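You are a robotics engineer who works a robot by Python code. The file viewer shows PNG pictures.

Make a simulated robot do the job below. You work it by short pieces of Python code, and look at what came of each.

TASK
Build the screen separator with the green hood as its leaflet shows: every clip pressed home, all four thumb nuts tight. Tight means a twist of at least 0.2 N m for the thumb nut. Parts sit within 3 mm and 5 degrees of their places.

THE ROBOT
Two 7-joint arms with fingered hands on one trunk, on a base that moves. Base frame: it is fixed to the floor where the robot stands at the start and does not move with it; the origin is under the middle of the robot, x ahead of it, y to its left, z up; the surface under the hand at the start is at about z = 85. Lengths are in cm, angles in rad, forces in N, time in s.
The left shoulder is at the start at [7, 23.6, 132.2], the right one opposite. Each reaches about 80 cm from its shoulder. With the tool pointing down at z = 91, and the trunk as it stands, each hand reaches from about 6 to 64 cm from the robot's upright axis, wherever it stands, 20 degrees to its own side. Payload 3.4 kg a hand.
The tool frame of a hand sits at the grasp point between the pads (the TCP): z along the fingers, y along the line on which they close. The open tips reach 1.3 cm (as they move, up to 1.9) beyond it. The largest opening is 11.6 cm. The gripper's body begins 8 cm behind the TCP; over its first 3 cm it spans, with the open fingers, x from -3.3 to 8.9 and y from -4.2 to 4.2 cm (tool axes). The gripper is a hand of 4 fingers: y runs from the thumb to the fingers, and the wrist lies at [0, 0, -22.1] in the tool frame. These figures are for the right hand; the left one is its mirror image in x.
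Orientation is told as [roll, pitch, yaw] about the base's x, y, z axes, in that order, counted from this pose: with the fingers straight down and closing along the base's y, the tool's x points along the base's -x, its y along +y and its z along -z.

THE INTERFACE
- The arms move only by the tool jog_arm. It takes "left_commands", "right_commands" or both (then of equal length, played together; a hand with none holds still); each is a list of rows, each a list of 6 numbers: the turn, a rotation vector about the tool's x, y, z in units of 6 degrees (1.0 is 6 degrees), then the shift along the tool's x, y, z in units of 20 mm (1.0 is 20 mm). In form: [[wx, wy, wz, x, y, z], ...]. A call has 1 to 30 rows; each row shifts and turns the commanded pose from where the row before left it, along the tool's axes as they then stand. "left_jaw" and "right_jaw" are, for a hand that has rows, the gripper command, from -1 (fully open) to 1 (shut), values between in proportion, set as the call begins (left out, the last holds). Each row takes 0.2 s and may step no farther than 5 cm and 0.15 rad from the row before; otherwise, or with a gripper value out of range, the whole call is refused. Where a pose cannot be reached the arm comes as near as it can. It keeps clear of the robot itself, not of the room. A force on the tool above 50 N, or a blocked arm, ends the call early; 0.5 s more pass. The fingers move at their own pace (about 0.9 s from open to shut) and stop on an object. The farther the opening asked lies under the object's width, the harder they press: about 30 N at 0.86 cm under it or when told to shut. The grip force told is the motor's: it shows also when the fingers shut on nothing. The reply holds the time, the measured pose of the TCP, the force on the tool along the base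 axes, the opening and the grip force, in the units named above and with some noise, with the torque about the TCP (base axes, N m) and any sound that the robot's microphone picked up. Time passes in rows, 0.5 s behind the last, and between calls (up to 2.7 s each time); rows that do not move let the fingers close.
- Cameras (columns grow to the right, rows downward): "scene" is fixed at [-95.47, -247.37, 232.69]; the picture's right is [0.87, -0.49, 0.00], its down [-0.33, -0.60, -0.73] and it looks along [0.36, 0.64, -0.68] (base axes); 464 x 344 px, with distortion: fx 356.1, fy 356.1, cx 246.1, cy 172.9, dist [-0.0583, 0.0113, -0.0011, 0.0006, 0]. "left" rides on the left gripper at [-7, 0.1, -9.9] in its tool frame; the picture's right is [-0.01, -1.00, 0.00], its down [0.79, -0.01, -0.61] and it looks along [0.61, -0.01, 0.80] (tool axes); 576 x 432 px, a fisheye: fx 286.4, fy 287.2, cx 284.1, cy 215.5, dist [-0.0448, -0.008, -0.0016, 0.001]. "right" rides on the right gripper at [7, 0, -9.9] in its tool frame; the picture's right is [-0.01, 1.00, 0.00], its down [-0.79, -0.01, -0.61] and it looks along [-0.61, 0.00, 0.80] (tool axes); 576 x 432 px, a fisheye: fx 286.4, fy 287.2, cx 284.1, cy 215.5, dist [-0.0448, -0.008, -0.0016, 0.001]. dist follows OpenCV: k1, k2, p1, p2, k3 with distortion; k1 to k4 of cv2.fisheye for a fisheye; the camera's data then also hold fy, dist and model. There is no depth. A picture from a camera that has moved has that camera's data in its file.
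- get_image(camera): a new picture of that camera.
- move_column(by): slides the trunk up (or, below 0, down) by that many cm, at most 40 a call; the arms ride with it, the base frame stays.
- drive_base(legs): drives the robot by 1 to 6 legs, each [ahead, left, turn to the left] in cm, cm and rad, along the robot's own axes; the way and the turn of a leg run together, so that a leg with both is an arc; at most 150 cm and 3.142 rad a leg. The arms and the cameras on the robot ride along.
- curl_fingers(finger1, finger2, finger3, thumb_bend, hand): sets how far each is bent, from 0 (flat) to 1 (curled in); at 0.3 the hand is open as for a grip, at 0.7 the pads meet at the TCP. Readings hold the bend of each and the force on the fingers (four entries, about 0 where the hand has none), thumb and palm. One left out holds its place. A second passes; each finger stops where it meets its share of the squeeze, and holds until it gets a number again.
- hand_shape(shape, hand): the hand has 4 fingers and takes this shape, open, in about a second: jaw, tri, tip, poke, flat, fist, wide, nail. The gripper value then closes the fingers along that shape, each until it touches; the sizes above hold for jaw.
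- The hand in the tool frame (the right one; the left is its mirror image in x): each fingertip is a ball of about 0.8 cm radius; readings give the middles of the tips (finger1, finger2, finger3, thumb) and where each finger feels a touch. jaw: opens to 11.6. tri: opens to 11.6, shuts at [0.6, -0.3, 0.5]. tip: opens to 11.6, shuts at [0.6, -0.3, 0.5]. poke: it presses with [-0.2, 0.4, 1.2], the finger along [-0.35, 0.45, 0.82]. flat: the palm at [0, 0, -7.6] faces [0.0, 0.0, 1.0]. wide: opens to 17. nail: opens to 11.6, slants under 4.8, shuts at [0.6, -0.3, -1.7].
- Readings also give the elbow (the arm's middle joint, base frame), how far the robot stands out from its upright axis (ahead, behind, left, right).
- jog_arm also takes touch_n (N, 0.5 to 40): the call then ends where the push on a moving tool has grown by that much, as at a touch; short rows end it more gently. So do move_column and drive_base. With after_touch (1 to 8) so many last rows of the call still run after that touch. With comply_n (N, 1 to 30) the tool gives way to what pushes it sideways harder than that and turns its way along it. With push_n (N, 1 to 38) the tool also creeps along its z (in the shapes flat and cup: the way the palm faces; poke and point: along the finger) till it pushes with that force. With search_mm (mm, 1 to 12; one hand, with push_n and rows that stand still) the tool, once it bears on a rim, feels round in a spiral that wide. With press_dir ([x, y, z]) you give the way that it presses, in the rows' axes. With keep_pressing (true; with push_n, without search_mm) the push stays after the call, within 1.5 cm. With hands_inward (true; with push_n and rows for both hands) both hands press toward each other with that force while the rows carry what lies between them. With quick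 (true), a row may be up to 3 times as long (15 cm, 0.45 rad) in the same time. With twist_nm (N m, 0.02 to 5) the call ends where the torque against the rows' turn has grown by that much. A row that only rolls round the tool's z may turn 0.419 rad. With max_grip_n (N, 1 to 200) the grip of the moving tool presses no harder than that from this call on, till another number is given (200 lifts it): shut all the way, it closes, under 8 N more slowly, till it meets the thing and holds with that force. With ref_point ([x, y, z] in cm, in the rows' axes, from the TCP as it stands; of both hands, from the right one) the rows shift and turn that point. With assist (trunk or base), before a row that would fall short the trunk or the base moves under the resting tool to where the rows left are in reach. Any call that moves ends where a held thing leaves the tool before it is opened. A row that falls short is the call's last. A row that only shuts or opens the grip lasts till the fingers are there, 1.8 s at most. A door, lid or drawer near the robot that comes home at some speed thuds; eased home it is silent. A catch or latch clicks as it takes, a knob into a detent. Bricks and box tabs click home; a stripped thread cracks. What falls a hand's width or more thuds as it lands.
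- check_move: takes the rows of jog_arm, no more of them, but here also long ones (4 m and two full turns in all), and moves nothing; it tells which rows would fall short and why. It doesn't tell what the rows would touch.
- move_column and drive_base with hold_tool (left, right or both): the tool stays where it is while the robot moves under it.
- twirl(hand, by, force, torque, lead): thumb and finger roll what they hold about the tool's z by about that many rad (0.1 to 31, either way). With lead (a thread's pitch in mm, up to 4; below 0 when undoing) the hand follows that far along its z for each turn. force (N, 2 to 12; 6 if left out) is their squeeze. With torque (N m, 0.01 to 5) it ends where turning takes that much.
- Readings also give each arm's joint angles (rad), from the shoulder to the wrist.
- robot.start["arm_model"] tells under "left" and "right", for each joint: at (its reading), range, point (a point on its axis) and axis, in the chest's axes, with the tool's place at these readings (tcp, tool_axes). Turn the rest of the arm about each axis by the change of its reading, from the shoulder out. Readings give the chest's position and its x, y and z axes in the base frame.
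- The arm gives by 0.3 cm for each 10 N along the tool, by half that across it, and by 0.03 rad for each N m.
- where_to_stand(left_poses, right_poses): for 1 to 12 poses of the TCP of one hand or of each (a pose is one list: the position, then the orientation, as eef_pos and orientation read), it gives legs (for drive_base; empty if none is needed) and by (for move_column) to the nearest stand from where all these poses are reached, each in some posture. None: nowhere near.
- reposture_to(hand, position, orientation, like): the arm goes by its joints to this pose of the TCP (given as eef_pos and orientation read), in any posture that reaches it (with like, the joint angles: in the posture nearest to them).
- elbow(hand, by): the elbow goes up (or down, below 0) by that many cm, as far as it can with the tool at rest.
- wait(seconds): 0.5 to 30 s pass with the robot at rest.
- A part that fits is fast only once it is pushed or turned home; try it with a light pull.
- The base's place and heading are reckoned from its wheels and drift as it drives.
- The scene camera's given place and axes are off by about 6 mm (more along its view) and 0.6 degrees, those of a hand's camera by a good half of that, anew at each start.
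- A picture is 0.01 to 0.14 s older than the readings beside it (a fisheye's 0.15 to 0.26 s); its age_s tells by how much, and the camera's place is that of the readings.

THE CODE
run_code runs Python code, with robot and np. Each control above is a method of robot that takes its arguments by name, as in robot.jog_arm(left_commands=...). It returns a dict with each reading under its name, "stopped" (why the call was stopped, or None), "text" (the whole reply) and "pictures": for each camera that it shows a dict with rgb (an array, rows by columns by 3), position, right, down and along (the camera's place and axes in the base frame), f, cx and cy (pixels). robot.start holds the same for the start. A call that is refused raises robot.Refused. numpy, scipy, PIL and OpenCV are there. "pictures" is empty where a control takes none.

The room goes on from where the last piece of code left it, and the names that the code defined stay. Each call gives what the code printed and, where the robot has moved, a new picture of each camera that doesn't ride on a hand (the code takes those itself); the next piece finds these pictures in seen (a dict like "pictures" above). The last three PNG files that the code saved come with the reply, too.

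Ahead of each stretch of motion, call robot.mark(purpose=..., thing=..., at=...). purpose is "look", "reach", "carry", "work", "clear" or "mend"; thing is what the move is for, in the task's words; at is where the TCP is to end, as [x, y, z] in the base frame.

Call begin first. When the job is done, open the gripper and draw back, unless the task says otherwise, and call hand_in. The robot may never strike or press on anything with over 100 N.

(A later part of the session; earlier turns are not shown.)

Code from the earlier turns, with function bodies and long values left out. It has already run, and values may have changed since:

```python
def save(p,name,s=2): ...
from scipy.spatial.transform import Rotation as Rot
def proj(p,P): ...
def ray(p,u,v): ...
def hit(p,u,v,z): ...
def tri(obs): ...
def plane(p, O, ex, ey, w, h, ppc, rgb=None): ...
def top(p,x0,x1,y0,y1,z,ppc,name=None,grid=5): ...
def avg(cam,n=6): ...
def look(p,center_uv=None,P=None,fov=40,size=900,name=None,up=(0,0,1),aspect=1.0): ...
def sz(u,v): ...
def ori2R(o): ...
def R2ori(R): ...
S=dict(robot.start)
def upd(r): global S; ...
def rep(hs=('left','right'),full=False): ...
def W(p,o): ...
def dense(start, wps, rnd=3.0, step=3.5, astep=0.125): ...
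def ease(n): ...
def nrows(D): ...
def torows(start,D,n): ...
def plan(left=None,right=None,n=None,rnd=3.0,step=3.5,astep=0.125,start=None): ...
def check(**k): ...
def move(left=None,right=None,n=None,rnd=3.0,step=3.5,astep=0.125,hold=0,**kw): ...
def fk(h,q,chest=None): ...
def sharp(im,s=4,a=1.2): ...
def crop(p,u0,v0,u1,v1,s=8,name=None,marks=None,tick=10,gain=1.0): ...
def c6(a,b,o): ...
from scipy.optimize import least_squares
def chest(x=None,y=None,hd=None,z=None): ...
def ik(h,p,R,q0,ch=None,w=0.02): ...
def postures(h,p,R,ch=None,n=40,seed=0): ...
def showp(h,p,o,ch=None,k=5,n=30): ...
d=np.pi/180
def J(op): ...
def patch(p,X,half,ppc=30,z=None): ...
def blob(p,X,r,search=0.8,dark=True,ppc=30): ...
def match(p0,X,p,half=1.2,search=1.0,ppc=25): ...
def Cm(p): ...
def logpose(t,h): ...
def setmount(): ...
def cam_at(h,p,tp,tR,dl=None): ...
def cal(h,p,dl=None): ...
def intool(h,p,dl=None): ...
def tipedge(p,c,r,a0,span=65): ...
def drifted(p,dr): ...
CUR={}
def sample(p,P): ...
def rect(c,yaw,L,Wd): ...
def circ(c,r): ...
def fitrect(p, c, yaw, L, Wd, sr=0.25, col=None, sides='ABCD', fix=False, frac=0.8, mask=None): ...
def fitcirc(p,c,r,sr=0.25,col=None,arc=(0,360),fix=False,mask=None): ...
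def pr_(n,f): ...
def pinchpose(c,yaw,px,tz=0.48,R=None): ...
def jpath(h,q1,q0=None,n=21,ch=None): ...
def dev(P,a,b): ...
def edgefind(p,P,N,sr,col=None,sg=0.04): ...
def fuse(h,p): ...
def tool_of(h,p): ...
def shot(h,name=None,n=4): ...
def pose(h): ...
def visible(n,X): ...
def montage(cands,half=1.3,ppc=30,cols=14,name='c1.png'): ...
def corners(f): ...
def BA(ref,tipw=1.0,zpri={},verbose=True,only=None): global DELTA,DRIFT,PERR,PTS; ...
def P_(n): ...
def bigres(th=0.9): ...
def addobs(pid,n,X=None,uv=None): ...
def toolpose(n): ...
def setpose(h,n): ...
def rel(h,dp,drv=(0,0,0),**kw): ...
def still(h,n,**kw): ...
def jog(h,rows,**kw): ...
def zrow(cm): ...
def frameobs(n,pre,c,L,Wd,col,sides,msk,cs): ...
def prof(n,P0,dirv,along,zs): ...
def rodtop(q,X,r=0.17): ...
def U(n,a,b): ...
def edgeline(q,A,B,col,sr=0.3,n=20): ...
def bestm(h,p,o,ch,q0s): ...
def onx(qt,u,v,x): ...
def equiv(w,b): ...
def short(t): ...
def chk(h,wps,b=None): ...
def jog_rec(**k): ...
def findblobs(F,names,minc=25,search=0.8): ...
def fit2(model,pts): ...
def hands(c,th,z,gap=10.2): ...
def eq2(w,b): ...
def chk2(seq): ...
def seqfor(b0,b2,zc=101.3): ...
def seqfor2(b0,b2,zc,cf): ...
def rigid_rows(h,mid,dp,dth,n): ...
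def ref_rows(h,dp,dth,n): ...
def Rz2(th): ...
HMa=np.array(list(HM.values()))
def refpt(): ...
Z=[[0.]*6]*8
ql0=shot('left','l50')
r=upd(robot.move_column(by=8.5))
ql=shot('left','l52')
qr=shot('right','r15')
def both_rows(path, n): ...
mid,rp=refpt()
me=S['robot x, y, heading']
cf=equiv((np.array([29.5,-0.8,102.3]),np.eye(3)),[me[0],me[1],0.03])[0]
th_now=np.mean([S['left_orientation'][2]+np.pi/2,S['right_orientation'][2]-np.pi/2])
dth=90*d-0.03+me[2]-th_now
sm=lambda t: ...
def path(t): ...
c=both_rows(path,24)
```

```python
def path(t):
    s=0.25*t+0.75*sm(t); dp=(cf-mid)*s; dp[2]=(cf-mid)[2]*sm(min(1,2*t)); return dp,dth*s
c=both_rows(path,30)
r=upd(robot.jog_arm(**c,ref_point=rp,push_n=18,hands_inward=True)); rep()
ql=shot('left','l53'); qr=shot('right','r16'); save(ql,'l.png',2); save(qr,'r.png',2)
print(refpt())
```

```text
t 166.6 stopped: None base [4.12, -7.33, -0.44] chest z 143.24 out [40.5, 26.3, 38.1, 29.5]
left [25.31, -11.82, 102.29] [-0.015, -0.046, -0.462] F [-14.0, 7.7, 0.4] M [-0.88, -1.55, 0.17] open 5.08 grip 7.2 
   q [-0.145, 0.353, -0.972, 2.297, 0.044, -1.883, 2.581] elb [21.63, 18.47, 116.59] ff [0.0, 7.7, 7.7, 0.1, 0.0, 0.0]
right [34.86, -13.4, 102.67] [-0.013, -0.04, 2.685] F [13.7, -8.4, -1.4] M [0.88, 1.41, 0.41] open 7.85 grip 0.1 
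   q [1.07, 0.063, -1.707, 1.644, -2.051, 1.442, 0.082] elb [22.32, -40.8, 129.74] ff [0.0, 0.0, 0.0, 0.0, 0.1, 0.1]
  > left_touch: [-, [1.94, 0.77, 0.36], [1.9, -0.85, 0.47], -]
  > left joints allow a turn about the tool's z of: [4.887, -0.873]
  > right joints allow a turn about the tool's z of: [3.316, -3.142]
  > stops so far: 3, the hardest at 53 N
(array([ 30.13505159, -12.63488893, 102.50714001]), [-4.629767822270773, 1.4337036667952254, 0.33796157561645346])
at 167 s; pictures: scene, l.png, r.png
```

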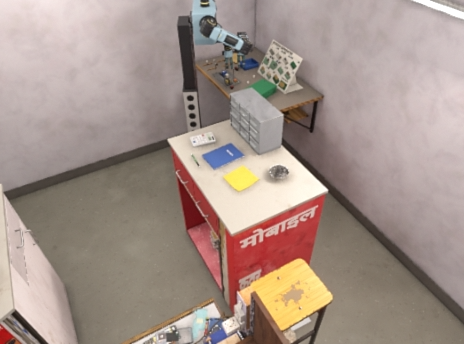

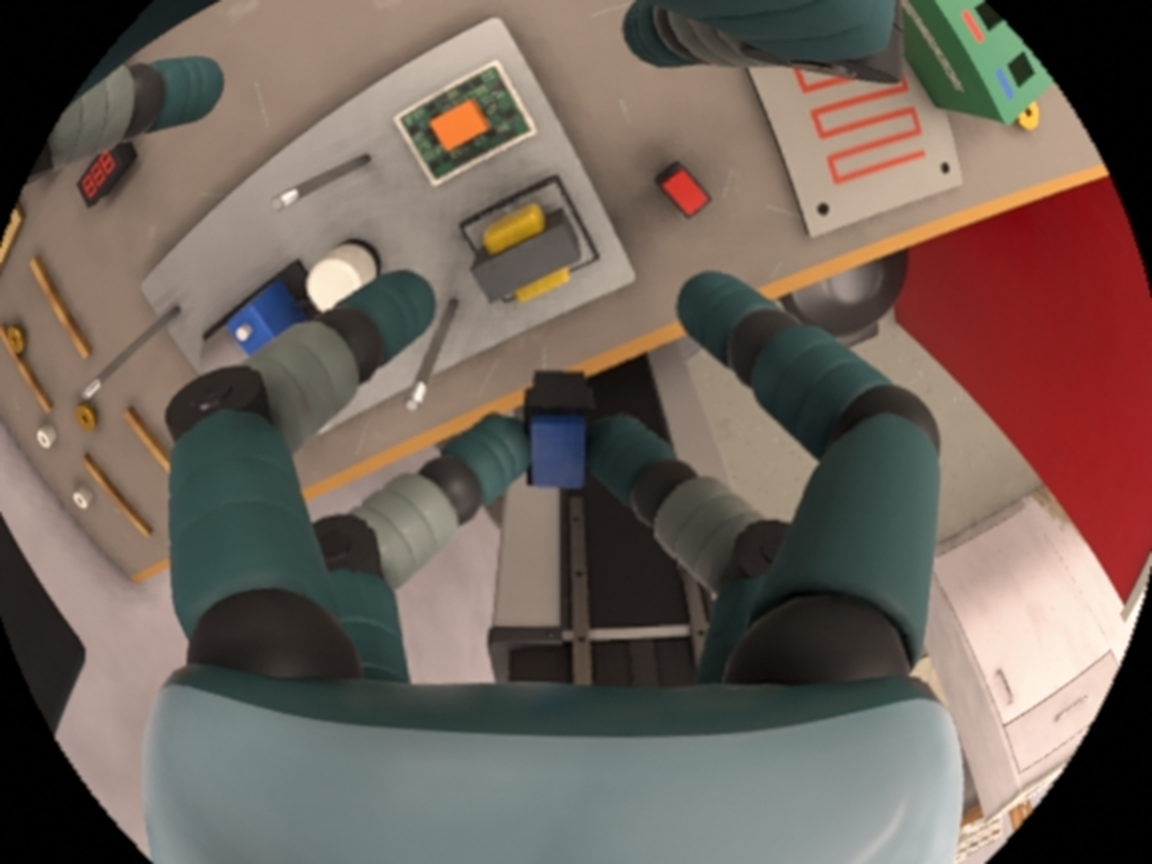

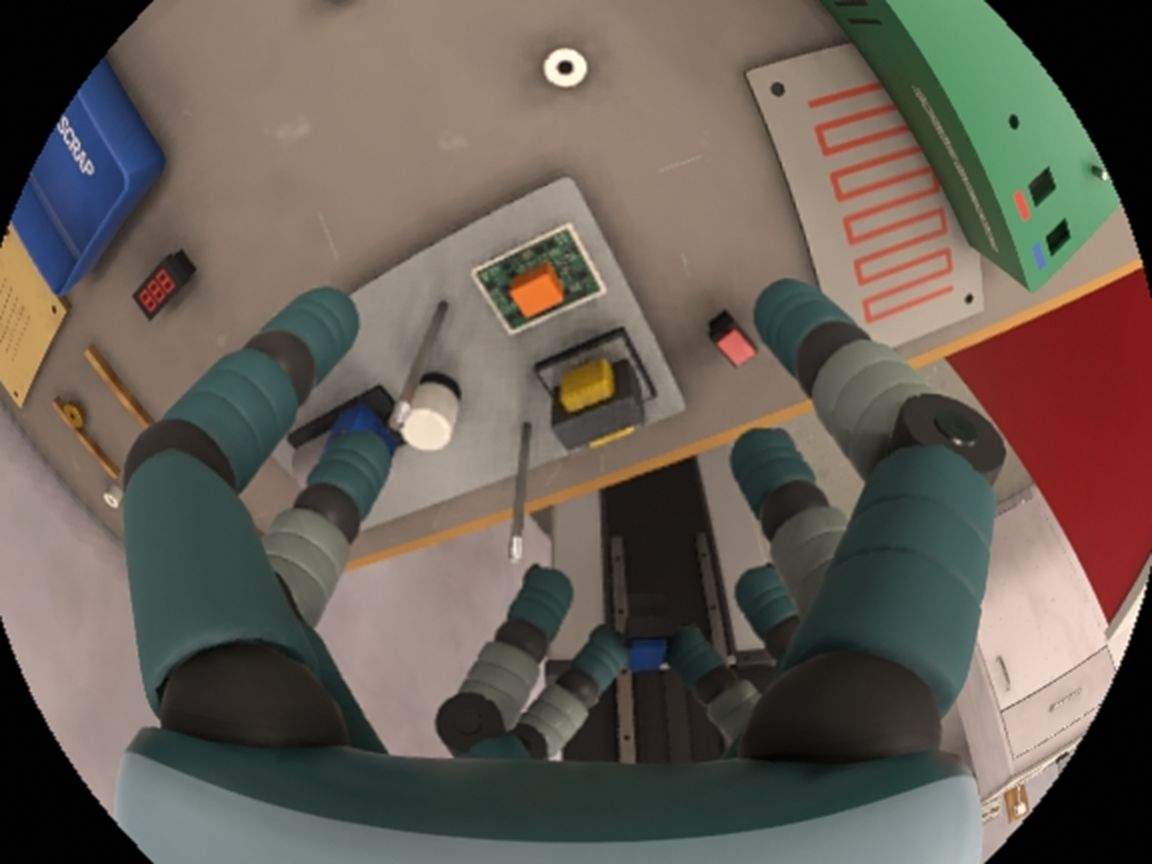

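```python
print(r['text'])
top(qr,15,60,-60,-10,85.05,20,'t1.png'); look(seen['scene'],P=[40,-30,88],fov=14,size=900,name='s.png');
```

```text
time: 166.6
left_eef_pos: [25.31, -11.82, 102.29]
left_orientation: [-0.015, -0.046, -0.462]
left_force: [-14.0, 7.7, 0.4]
left_moment: [-0.88, -1.55, 0.17]
left_opening: 5.08
left_gripper_force: 7.2
left_shape: fingers
left_bend: [0.53, 0.67, 0.66, 0.53]
left_finger forces: [0.0, 7.7, 7.7, 0.1, 0.0, 0.0]
left_fingertips: [[-1.9, 3.29, 0.55], [1.92, 1.32, 0.43], [1.85, -1.41, 0.48], [-1.92, -3.23, 0.41]]
left_touch: [-, [1.94, 0.77, 0.36], [1.9, -0.85, 0.47], -]
left_joint angles: [-0.145, 0.353, -0.972, 2.297, 0.044, -1.883, 2.581]
left_elbow: [21.63, 18.47, 116.59]
right_eef_pos: [34.86, -13.4, 102.67]
right_orientation: [-0.013, -0.04, 2.685]
right_force: [13.7, -8.4, -1.4]
right_moment: [0.88, 1.41, 0.41]
right_opening: 7.85
right_gripper_force: 0.1
right_shape: wide
right_bend: [0.43, 0.43, 0.42, 0.43]
right_finger forces: [0.0, 0.0, 0.0, 0.0, 0.1, 0.1]
right_fingertips: [[1.87, 4.76, 0.47], [-1.88, 4.8, 0.42], [-1.93, -4.75, 0.42], [1.88, -4.82, 0.4]]
right_joint angles: [1.07, 0.063, -1.707, 1.644, -2.051, 1.442, 0.082]
right_elbow: [22.32, -40.8, 129.74]
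left joints allow a turn about the tool's z of: [4.887, -0.873]
right joints allow a turn about the tool's z of: [3.316, -3.142]
trunk travel left (down, up): [-93.9, 0.1]
robot x, y, heading: [4.12, -7.33, -0.44]
stands out: [40.5, 26.3, 38.1, 29.5]
chest position: [4.26, -7.37, 143.24]
chest axes: [[0.9026, -0.4305, -0.0016], [0.4305, 0.9026, -0.0004], [0.0016, -0.0003, 1.0]]
stops so far: 3, the hardest at 53 N
at 167 s; pictures: t1.png, s.png
```

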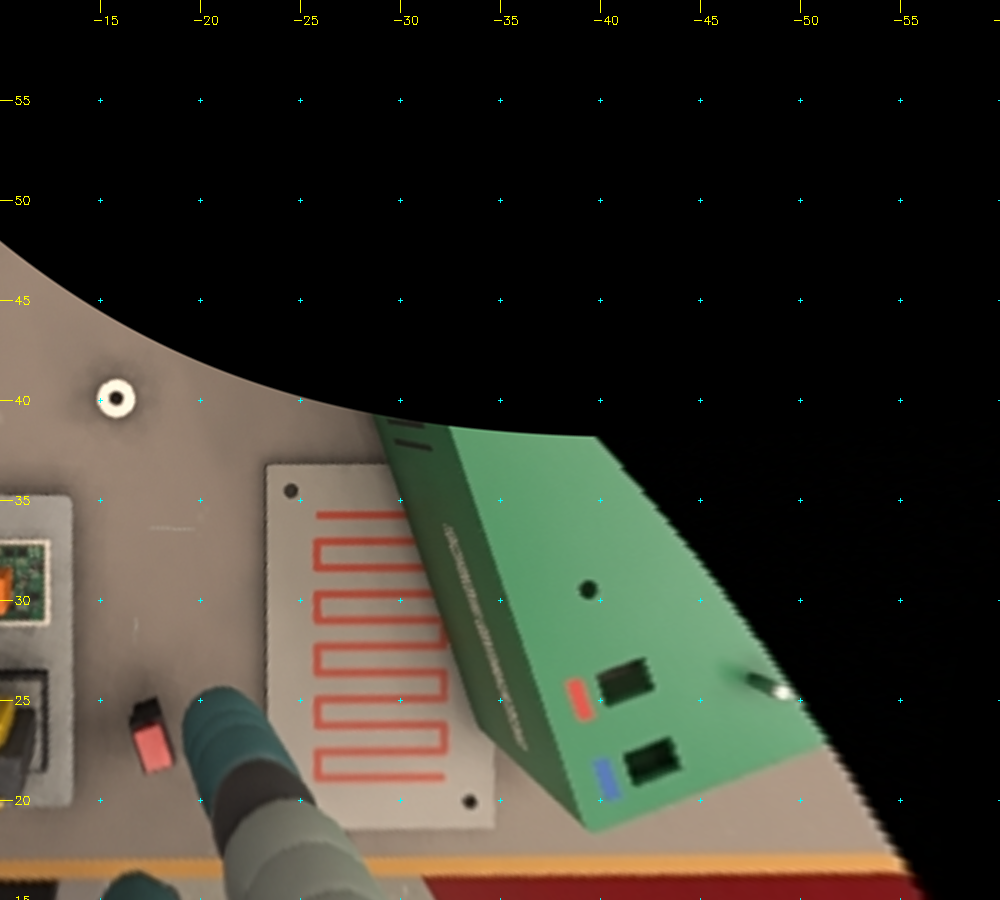

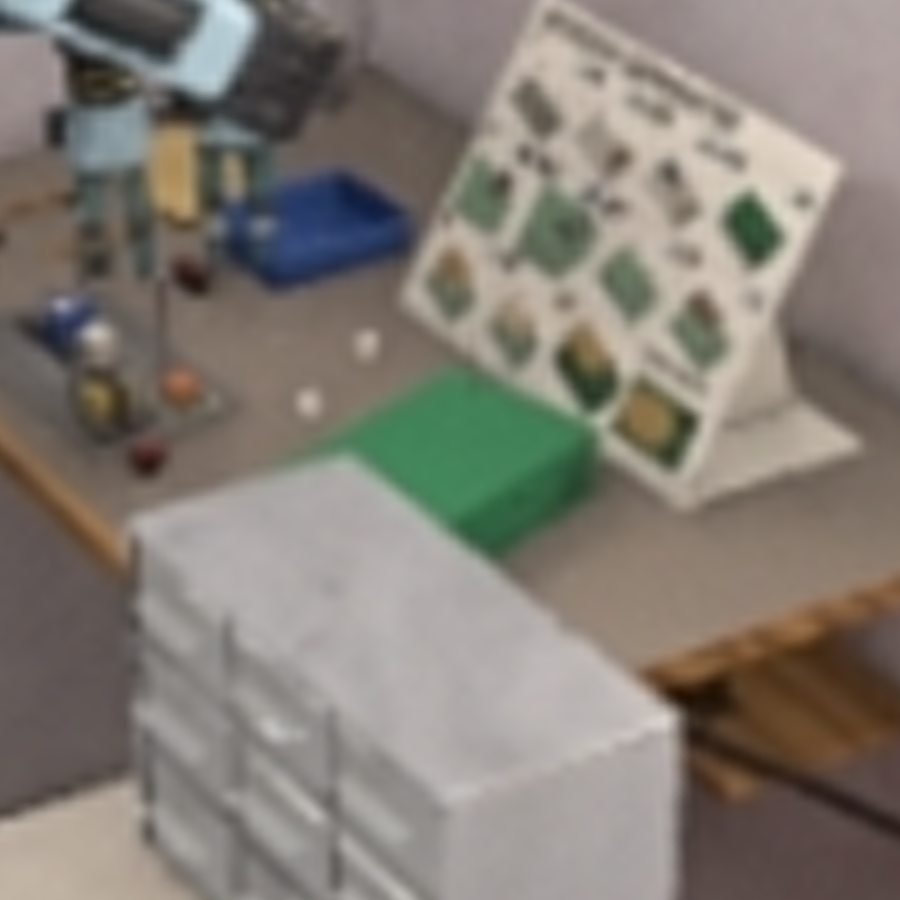

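```python
qr=P_('r16'); ql=P_('l53')
for n,uv in (('hole',(1014,121)),('corner top',(1033,290)),('red',(1043,186)),('blue',(1058,238))):
    print(n,hit(qr,uv[0]/2-.25,uv[1]/2-.25,91.3).round(2))
print('wall bottom',hit(qr,968/2,243/2,85.4).round(2),hit(qr,822/2,2/2,85.4).round(2))
print('top edge',hit(qr,1033/2,290/2,91.3).round(2),hit(qr,878/2,2/2,91.3).round(2))
a=hit(qr,968/2,243/2,85.4);b=hit(qr,822/2,2/2,85.4); th2=np.arctan2(*(b-a)[1::-1]); c2=a[:2]-Rz2(th2)@[-13,7.5]; print(np.degrees(th2),c2)
def hands(c,th,z,gap=10.2,tilt=0.0):
    Rz=Rot.from_euler('z',th).as_matrix(); c=np.array([c[0],c[1],z]); out=[]
    for s in (1,-1):
        p,R=W(c+Rz@[0,s*gap,0],[0,0,th-s*np.pi/2]); out.append((p,Rot.from_rotvec(-s*tilt*Rz[:,0]).as_matrix()@R))
    return tuple(out)
def seq3(tilt,zc,cf,hd):
    me=S['robot x, y, heading']; b1=me+[143.2]; b0=me+[143.2-(zc-89.7)]; b2=me[:2]+[hd,143.2]
    seq=[(hands((31,-15),60*d,102.3,10,tilt),b1),(hands(c2,th2,zc,11.5,tilt),b1),(hands(c2,th2,89.7,10,tilt),b0)]
    c1=equiv((np.array([cf[0],cf[1],0]),np.eye(3)),b2[:3])[0][:2]; t1=90*d-hd+me[2]
    for t in (0.25,0.5,0.75,1): seq.append((hands(c2+(c1-c2)*t,th2+(t1-th2)*t,zc,10,tilt),b1))
    seq.append((hands((28,-0.8),90*d,zc-4,10,tilt),b2)); seq.append((hands((28,-0.8),90*d,90.5,10,tilt),b2)); return seq
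for tl,zc,cf,hd in [(4*d,101.7,(29.5,-0.8),0.05),(4*d,101.7,(30,-0.8),0.1),(4*d,101.3,(29.8,-0.8),0.0),(3*d,101.5,(29.8,-0.8),0.1)]:
    print(round(tl/d),zc,cf,hd,chk2(seq3(tl,zc,cf,hd)))
```

```text
hole [ 32.97 -34.19  91.3 ]
corner top [ 23.8  -34.32  91.3 ]
red [ 29.4  -35.64  91.3 ]
blue [ 26.29 -36.57  91.3 ]
wall bottom [ 23.92 -33.7   85.4 ] [ 39.16 -28.57  85.4 ]
top edge [ 23.75 -34.36  91.3 ] [ 39.15 -28.43  91.3 ]
18.607624473187528 [ 38.63344026 -36.66271645]
4 101.7 (29.5, -0.8) 0.05 every row is in reach
4 101.7 (30, -0.8) 0.1 every row is in reach
4 101.3 (29.8, -0.8) 0.0 every row is in reach
3 101.5 (29.8, -0.8) 0.1 every row is in reach
at 167 s; pictures: scene
```

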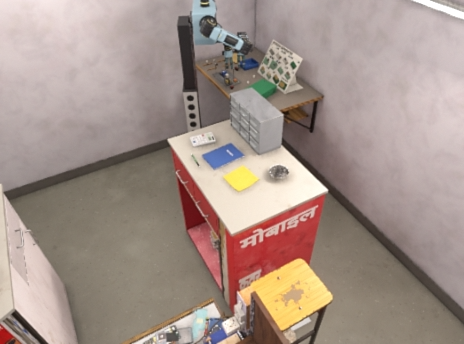

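```python
th2=20*d; c2=np.array([32.97,-34.19])-Rz2(th2)@[-4.2,4.41]; print(c2)
u=np.array([0.88,-0.48,0])
CUR['left']=(np.array([25.31,-11.82,102.29])+0.24*u,ori2R([0,0,-0.467]),S['time'])
CUR['right']=(np.array([34.86,-13.4,102.67])-0.24*u,ori2R([0,0,2.67]),S['time'])
print(pose('left')[0],pose('right')[0])
w1=hands((31,-14.5),60*d,102.3,9.5,1*d); w2=hands(c2,th2,101.7,11.6,4*d)
robot.mark(purpose='mend',thing='green hood',at=[float(x) for x in hands(c2,th2,89.7)[1][0]])
c=plan(left=[w1[0],w2[0]],right=[w1[1],w2[1]],rnd=4,step=3.0)
print(len(c['left_commands']),robot.check_move(**c)['text'].split('\nleft fing')[0])
def sim_rows(h,rows):
    p,R=pose(h); out=[]
    for r_ in rows:
        p=p+R@np.array(r_[3:])*2; R=R@Rot.from_rotvec(np.array(r_[:3])*np.radians(6)).as_matrix(); out.append(p)
    return np.array(out)
A=sim_rows('left',c['left_commands']);B=sim_rows('right',c['right_commands']); print(np.linalg.norm(A-B,axis=1).round(1))
```

```text
[ 38.42501784 -36.89755986]
[ 25.5212 -11.9352 102.29  ] [ 34.6488 -13.2848 102.67  ]
14 every row is in reach
[11.3 14.8 17.1 17.7 17.9 18.2 18.6 19.1 19.7 20.4 21.2 22.1 22.8 23.2]
at 167 s; pictures: scene
```

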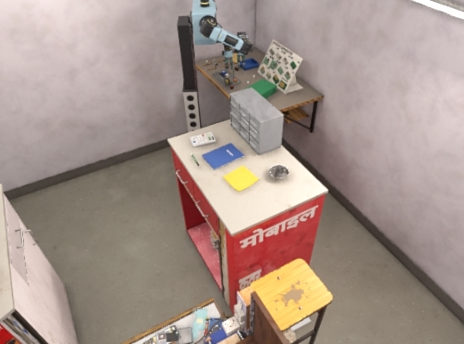

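```python
r=upd(robot.jog_arm(**c)); rep()
if not r['stopped']:
    r=upd(robot.move_column(by=-6)); rep()
ql=shot('left','l54'); qr=shot('right','r17'); save(ql,'l.png',2); save(qr,'r.png',2)
print([ (w[0].round(2),np.round(R2ori(w[1]),3)) for w in w2])
```

```text
t 170.0 stopped: None base [4.12, -7.33, -0.44] chest z 143.27 out [60.2, 26.3, 30.2, 43.9]
left [34.51, -26.11, 101.9] [-0.012, -0.074, -1.223] F [0.8, -0.5, 0.1] M [0.0, -0.01, 0.02] open 5.08 grip 7.5 
   q [0.377, 0.072, -0.995, 1.714, 0.356, -1.775, 1.848] elb [30.99, 5.54, 118.45] ff [0.0, 7.7, 7.7, 0.1, 0.0, 0.1]
right [42.59, -47.84, 101.7] [-0.001, -0.073, 1.923] F [-0.1, 1.1, -0.4] M [0.0, 0.01, 0.0] open 7.85 grip 0.0 
   q [1.119, 0.616, -1.484, 1.272, -1.803, 1.302, -0.138] elb [13.82, -53.28, 132.92] ff [0.0, 0.0, 0.1, 0.0, 0.0, 0.0]
  > left_touch: [-, [1.92, 0.75, 0.38], [1.89, -0.75, 0.37], -]
  > left joints allow a turn about the tool's z of: [5.411, -1.222]
  > right joints allow a turn about the tool's z of: [3.142, -2.793]
  > stops so far: 3, the hardest at 53 N
t 171.4 stopped: None base [4.12, -7.33, -0.44] chest z 137.14 out [60.2, 26.3, 30.3, 43.9]
left [34.33, -26.02, 95.88] [-0.012, -0.075, -1.221] F [0.4, -0.8, -0.3] M [0.02, -0.05, -0.04] open 5.08 grip 7.7 
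   q [0.389, 0.084, -1.009, 1.719, 0.374, -1.768, 1.866] elb [31.46, 5.59, 112.54] ff [0.1, 7.7, 7.6, 0.0, 0.0, 0.0]
right [42.55, -47.71, 95.85] [-0.002, -0.072, 1.926] F [-0.1, 0.1, 0.3] M [0.0, 0.02, 0.02] open 7.85 grip 0.0 
   q [1.121, 0.616, -1.484, 1.271, -1.803, 1.304, -0.138] elb [13.94, -53.4, 127.03] ff [0.1, 0.1, 0.0, 0.0, 0.0, 0.1]
  > left_touch: [-, [1.85, 0.79, 0.4], [1.92, -0.82, 0.47], -]
  > stops so far: 3, the hardest at 53 N
[(array([ 34.46, -26.  , 101.7 ]), array([-0.   , -0.07 , -1.222])), (array([ 42.39, -47.8 , 101.7 ]), array([ 0.  , -0.07,  1.92]))]
at 171 s; pictures: scene, l.png, r.png
```

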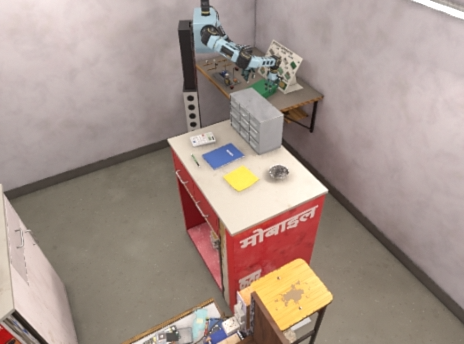

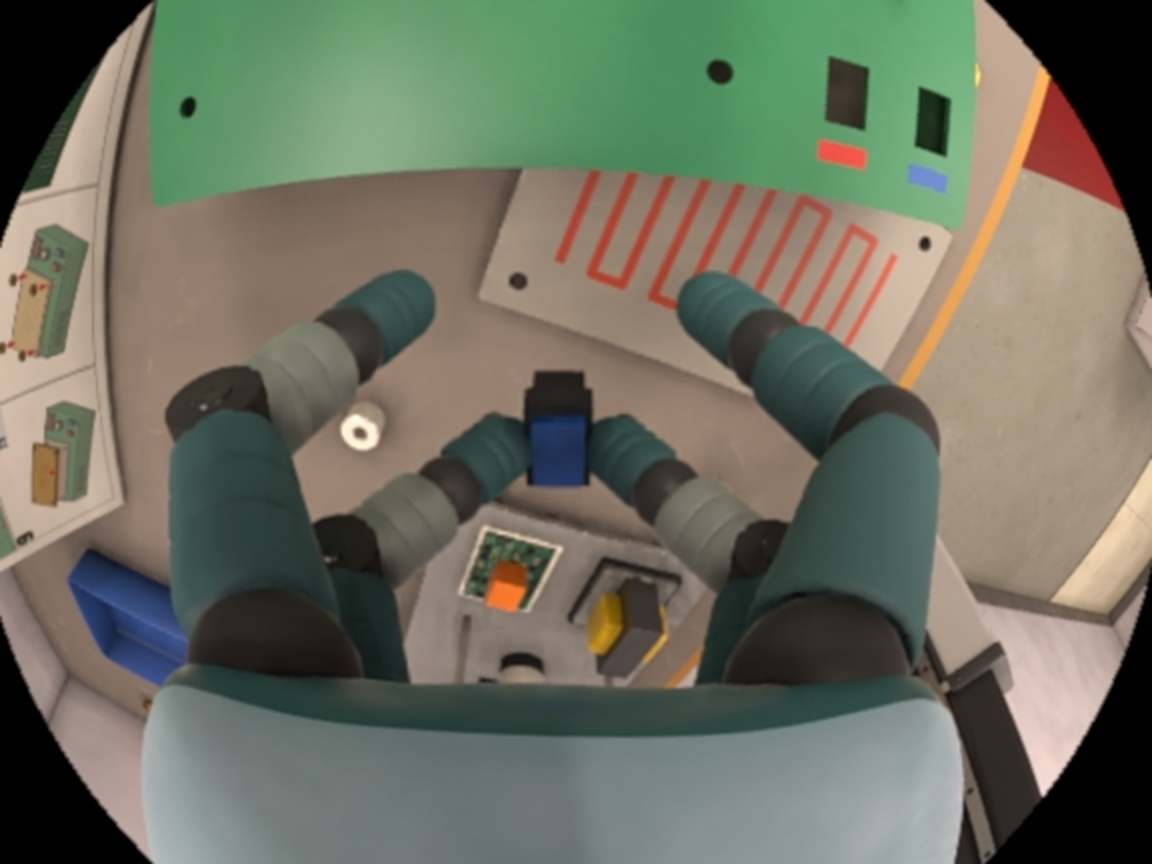

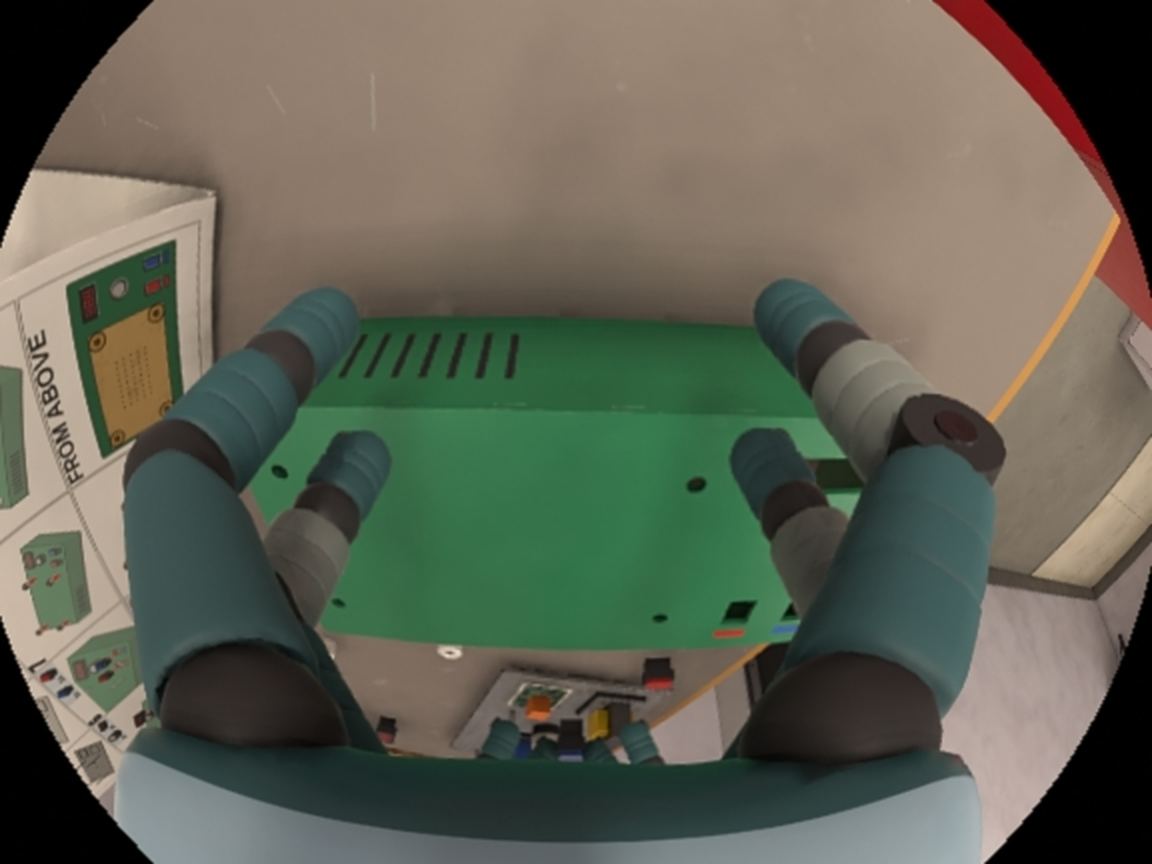

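```python
def refine(q,u,v,z,r=0.35,dark=True):
    return proj(q,blob(q,hit(q,u/2-.25,v/2-.25,z),r,0.4,dark)[None])[0]
obs=[(qr,1,refine(qr,696,485,91.1)),(qr,3,refine(qr,279,471,91.1)),(qr,0,refine(qr,660,618,91.3)),(qr,2,refine(qr,338,603,91.3)),(ql,0,refine(ql,720,72,91.3)),(ql,2,refine(ql,188,107,91.3))]
def hoodfit(obs,x0,offs=0.15):
    def f(x):
        R=Rot.from_euler('xyz',x[3:6]).as_matrix(); e=[]
        for q,i,uv in obs:
            P=x[:3]+R@np.r_[HMa[i],0]+(x[6:9] if q is ql else 0)
            e+=list((proj(q,P[None])[0]-uv)/0.4)
        return np.r_[e,x[6:9]/offs]
    s=least_squares(f,np.r_[x0,0,0,0]); return s.x,s.fun
x,e=hoodfit(obs,[38.4,-36.9,91.1,0,0,20*d]); print(x[:3].round(2),(x[3:6]/d).round(2),x[6:].round(2),e.round(1))
for q,i,uv in obs: print(i,hit(q,*uv,91.3 if i in(0,2) else 91.1).round(2))
```

```text
[ 38.27 -37.05  91.35] [ 1.77  0.16 18.24] [ 0.   -0.06 -0.12] [-0.1  0.1 -0.1 -0.1  0.1 -0.1  0.3 -0.1  0.1  0.1 -0.2 -0.   0.  -0.4 -0.8]
1 [ 35.58 -42.44  91.1 ]
3 [ 50.33 -37.62  91.1 ]
0 [ 32.73 -33.87  91.3 ]
2 [ 47.59 -29.04  91.3 ]
0 [ 32.89 -34.25  91.3 ]
2 [ 47.57 -29.4   91.3 ]
at 171 s; pictures: none, as the robot has not moved
```

```python
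c2=np.array([38.27,-37.07]); th2=18.24*d
r=upd(robot.curl_fingers(hand='left',finger1=0.43,thumb_bend=0.43)); rep(['left']); print(S['left_fingertips'])
r=upd(robot.move_column(by=-6.1)); rep()
def tilted(ws,c,z,th,roll):
    Rr_=Rot.from_rotvec(roll*np.array([np.cos(th),np.sin(th),0])).as_matrix(); o=np.r_[c[:2],z]
    return [(o+Rr_@(p-o),Rr_@R) for p,R in ws]
Lw,Rw=tilted(hands(c2,th2,89.6,10.35,4*d),c2,89.6,th2,1.4*d)
if not r['stopped']:
    r=move(left=[Lw],right=[Rw],n=3,hold=2); rep(); print(Lw[0],Rw[0],R2ori(Lw[1]),R2ori(Rw[1]))
    ql=shot('left','l55'); qr=shot('right','r18'); save(ql,'l.png',2); save(qr,'r.png',2)
```

```text
t 172.3 stopped: None base [4.12, -7.33, -0.44] chest z 137.14 out [60.3, 26.3, 30.3, 43.9]
left [34.33, -26.03, 95.84] [-0.012, -0.075, -1.223] F [0.4, -0.7, -0.5] M [0.0, -0.01, 0.0] open 7.87 grip 7.7 
   q [0.389, 0.084, -1.009, 1.717, 0.374, -1.766, 1.866] elb [31.46, 5.59, 112.54] ff [0.1, 7.8, 7.7, 0.0, 0.0, 0.0]
  > left_touch: [-, [1.98, 0.77, 0.35], [1.91, -0.78, 0.36], -]
  > stops so far: 3, the hardest at 53 N
[[-1.96, 4.6, 0.38], [1.92, 1.32, 0.43], [1.85, -1.41, 0.48], [-1.96, -4.73, 0.5]]
t 173.6 stopped: None base [4.12, -7.33, -0.44] chest z 131.21 out [60.2, 26.3, 30.3, 44.0]
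left [34.49, -26.09, 89.84] [-0.012, -0.075, -1.221] F [0.3, -0.1, -0.1] M [0.01, 0.0, -0.01] open 7.87 grip 7.5 
   q [0.389, 0.084, -1.005, 1.717, 0.372, -1.768, 1.862] elb [30.94, 5.78, 106.29] ff [0.1, 7.7, 7.7, 0.0, 0.1, 0.1]
right [42.46, -47.81, 89.74] [-0.002, -0.072, 1.926] F [-0.1, -0.4, -0.3] M [0.03, -0.01, 0.03] open 7.85 grip 0.1 
   q [1.121, 0.618, -1.482, 1.276, -1.806, 1.306, -0.134] elb [13.64, -53.12, 120.86] ff [0.1, 0.0, 0.0, 0.1, 0.0, 0.0]
  > left_touch: [-, [1.85, 0.73, 0.38], [1.96, -0.79, 0.38], -]
  > stops so far: 3, the hardest at 53 N
t 174.8 stopped: None base [4.12, -7.33, -0.44] chest z 131.22 out [58.9, 26.3, 30.1, 44.5]
left [35.08, -27.16, 89.82] [0.005, -0.048, -1.25] F [-0.8, 0.4, -0.5] M [-0.04, 0.03, 0.0] open 7.87 grip 8.5 
   q [0.436, 0.033, -1.012, 1.63, 0.379, -1.78, 1.829] elb [31.73, 3.83, 107.18] ff [0.1, 7.7, 7.7, 0.0, 0.0, 0.0]
right [41.58, -46.74, 89.22] [-0.003, -0.094, 1.89] F [0.5, -1.0, 0.1] M [0.0, -0.05, 0.01] open 7.85 grip 0.0 
   q [1.098, 0.639, -1.478, 1.321, -1.799, 1.297, -0.08] elb [13.14, -53.72, 120.42] ff [0.0, 0.1, 0.0, 0.0, 0.0, 0.0]
  > left_touch: [-, [1.9, 0.77, 0.34], [1.87, -0.79, 0.34], -]
  > left joints allow a turn about the tool's z of: [5.411, -1.047]
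  > right joints allow a turn about the tool's z of: [3.142, -2.793]
  > stops so far: 3, the hardest at 53 N
[ 35.03143724 -27.24298283  89.85287304] [ 41.50856276 -46.89701717  89.34712696] [ 0.         -0.04537856 -1.25244827] [-0.         -0.09424778  1.88914438]
at 175 s; pictures: scene, l.png, r.png
```

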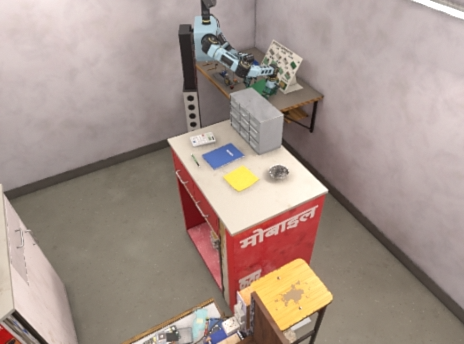

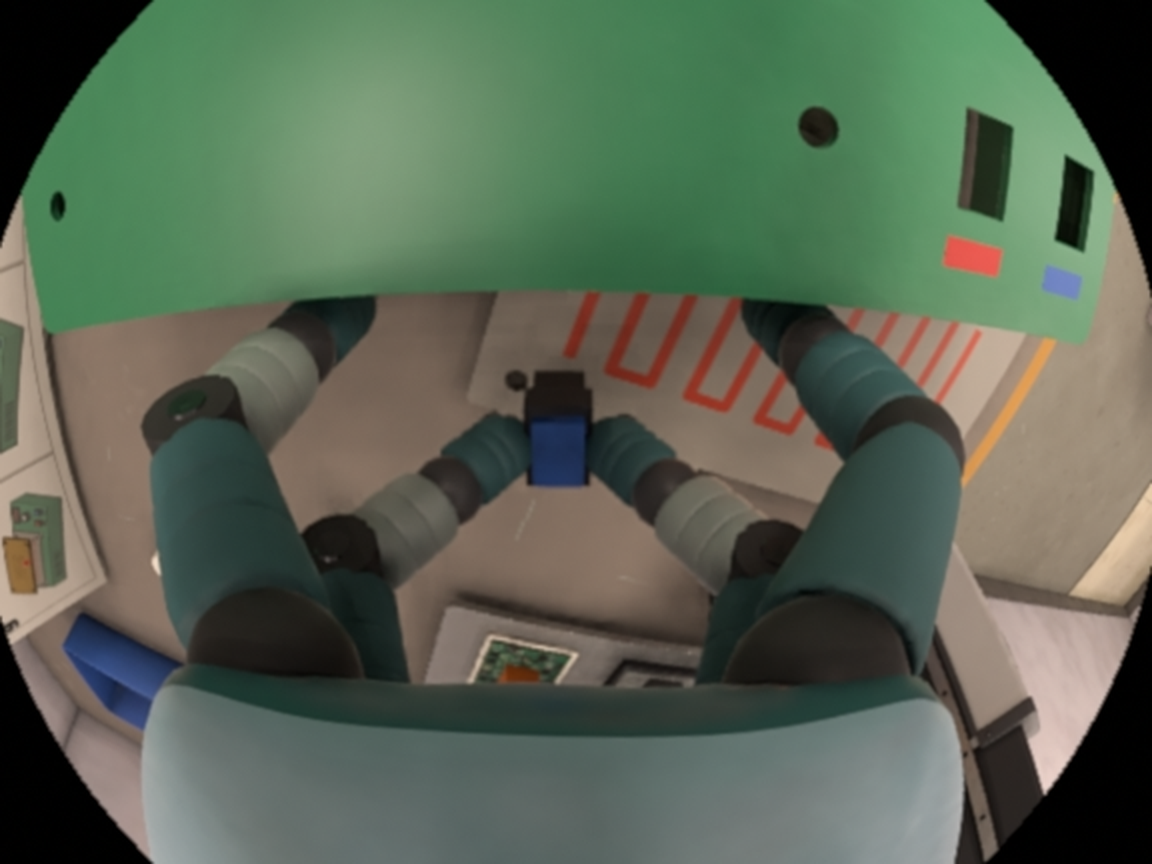

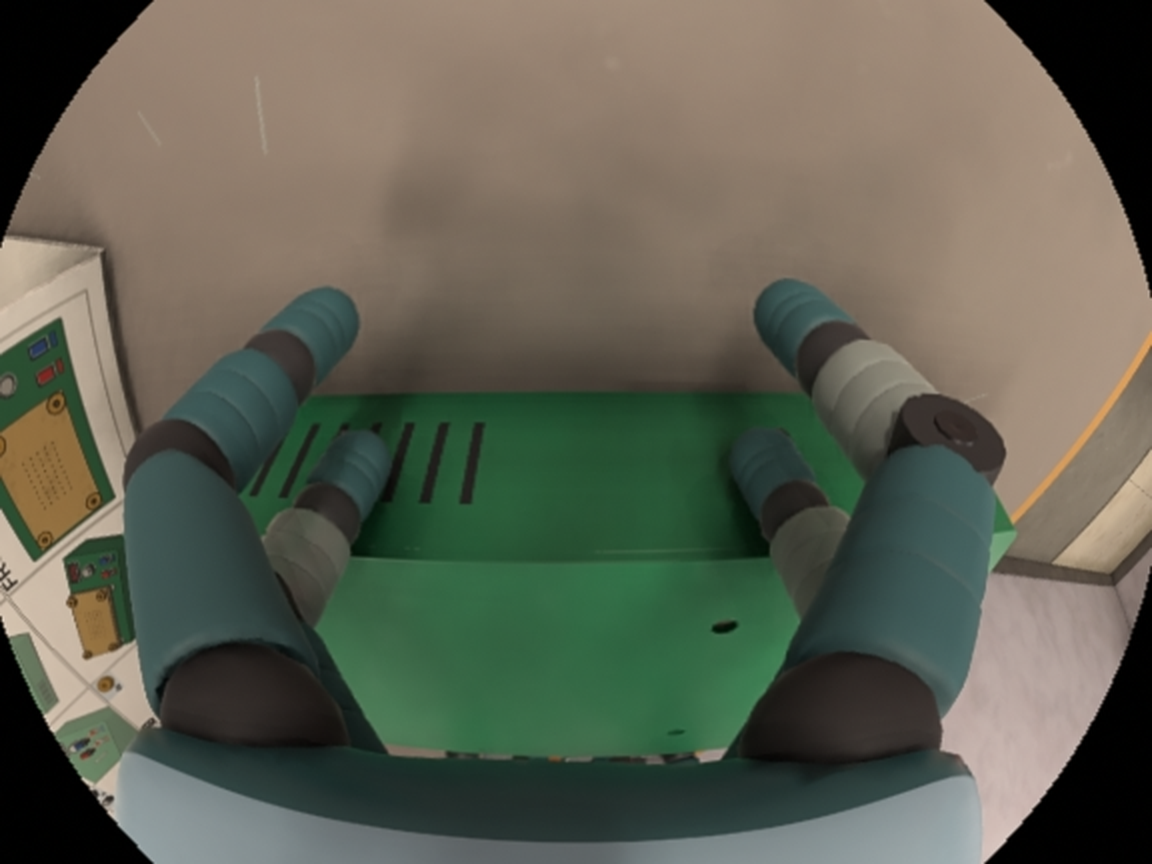

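```python
def sq_axis():
    pl=pose('left')[0]; pr=pose('right')[0]; u=pl-pr; return u/np.linalg.norm(u)
def sq_force():
    u=sq_axis(); k='_mean force' if 'left_mean force' in r else '_force'
    fl=np.array(r['left'+k]); fr=np.array(r['right'+k]); return round(float(fl@u),1),round(float(-fr@u),1),round(float(fl[2]+fr[2]),1)
def add_squeeze(c,amt,rows=None):
    u=sq_axis()
    for h,s in (('left',-1),('right',1)):
        v=pose(h)[1].T@u*s*amt/2; R_=c[h+'_commands']; idx=rows or range(len(R_))
        for i in idx: R_[i]=[float(x) for x in np.array(R_[i])+np.r_[0,0,0,v/2/len(idx)]]
    return c
def Z2(n): return {'left_commands':[[0.]*6 for i in range(n)],'right_commands':[[0.]*6 for i in range(n)]}
def st():
    print('sq',sq_force(),'gap',np.linalg.norm(pose('left')[0]-pose('right')[0]).round(2),'ff',S['left_finger forces'],S['right_finger forces'],'stop',r['stopped'])
    print('  L',S['left_eef_pos'],S['left_orientation'],r['left_force'],S['left_moment'],r.get('left_touch'))
    print('  R',S['right_eef_pos'],S['right_orientation'],r['right_force'],S['right_moment'],r.get('right_touch'))
r=upd(robot.jog_arm(**add_squeeze(Z2(3),0.9,[0,1]))); st()
```

```text
sq (3.7, 3.6, 0.6) gap 20.19 ff [1.8, 7.8, 7.7, 0.0, 1.9, 0.1] [0.0, 1.7, 1.6, 0.0, 0.0, 0.1] stop None
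  L [34.92, -27.51, 89.79] [0.004, -0.046, -1.251] [-0.4, 3.8, -0.4] [-0.01, 0.02, -0.05] [[-2.45, 4.62, 0.34], [1.9, 0.78, 0.39], [1.86, -0.79, 0.45], [-2.51, -4.71, 0.6]]
  R [41.45, -46.67, 89.33] [-0.003, -0.094, 1.889] [0.9, -3.5, 1.0] [0.03, 0.01, -0.02] [None, [-2.5, 4.8, 0.53], [-2.6, -4.78, 0.52], None]
at 176 s; pictures: scene
```

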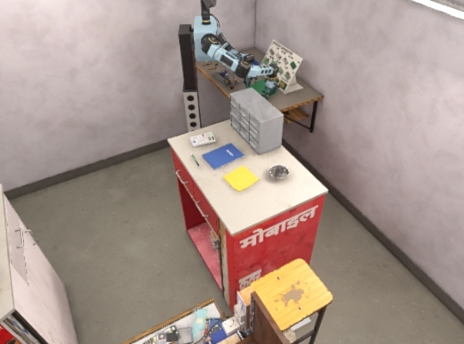

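```python
r=upd(robot.jog_arm(**add_squeeze(Z2(4),0.6,[0,1]))); st()
```

```text
sq (11.5, 11.5, 1.0) gap 20.07 ff [5.0, 7.7, 7.7, 0.0, 7.1, 0.0] [0.0, 6.0, 5.5, 0.0, 0.1, 0.0] stop None
  L [34.95, -27.56, 89.79] [0.007, -0.043, -1.255] [-3.8, 12.5, 1.3] [0.0, -0.17, -0.13] [[-2.48, 4.73, 0.62], [1.9, 0.76, 0.4], [1.92, -0.81, 0.44], [-2.42, -4.74, 0.45]]
  R [41.45, -46.71, 89.32] [-0.005, -0.094, 1.887] [5.8, -11.7, -0.9] [0.08, 0.04, -0.05] [None, [-2.5, 4.76, 0.47], [-2.53, -4.81, 0.44], None]
at 177 s; pictures: scene
```

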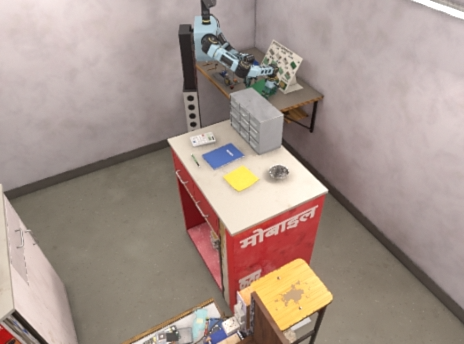

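```python
r=upd(robot.jog_arm(**add_squeeze(Z2(5),1.0,[0,1]))); st()
f=sq_force()
if 20<f[0]<36:
    robot.mark(purpose='carry',thing='green hood',at=[38.0,-0.7,90.4])
    r=upd(robot.move_column(by=2.8)); st()
    ql=shot('left','l56'); qr=shot('right','r19'); save(ql,'l.png',2); save(qr,'r.png',2)
```

```text
sq (23.4, 23.7, 2.8) gap 19.9 ff [9.2, 7.7, 7.7, 0.1, 15.9, 0.0] [0.1, 13.2, 11.6, 0.1, 0.0, 0.1] stop None
  L [35.03, -27.67, 89.69] [-0.004, -0.039, -1.253] [-8.0, 24.3, 1.3] [-0.17, 0.17, -0.32] [[-2.36, 4.76, 0.33], [1.96, 0.79, 0.33], [1.9, -0.82, 0.43], [-2.39, -4.73, 0.49]]
  R [41.3, -46.63, 89.33] [-0.003, -0.091, 1.883] [8.5, -22.9, 1.3] [0.12, 0.07, 0.05] [None, [-2.39, 4.77, 0.45], [-2.4, -4.84, 0.33], None]
sq (25.7, 26.1, -5.1) gap 19.87 ff [10.4, 7.7, 7.7, 0.0, 14.9, 0.0] [0.1, 13.6, 11.8, 0.0, 0.0, 0.1] stop None
  L [35.03, -27.83, 92.23] [0.003, -0.035, -1.258] [-8.9, 24.2, -2.1] [-0.09, 0.05, -0.3] [[-2.45, 4.66, 0.32], [1.91, 0.76, 0.41], [1.89, -0.71, 0.41], [-2.56, -4.8, 0.54]]
  R [41.43, -46.71, 92.02] [-0.006, -0.09, 1.885] [9.2, -24.4, -3.0] [0.12, -0.04, 0.05] [None, [-2.39, 4.74, 0.4], [-2.4, -4.73, 0.39], None]
at 180 s; pictures: scene, l.png, r.png
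```

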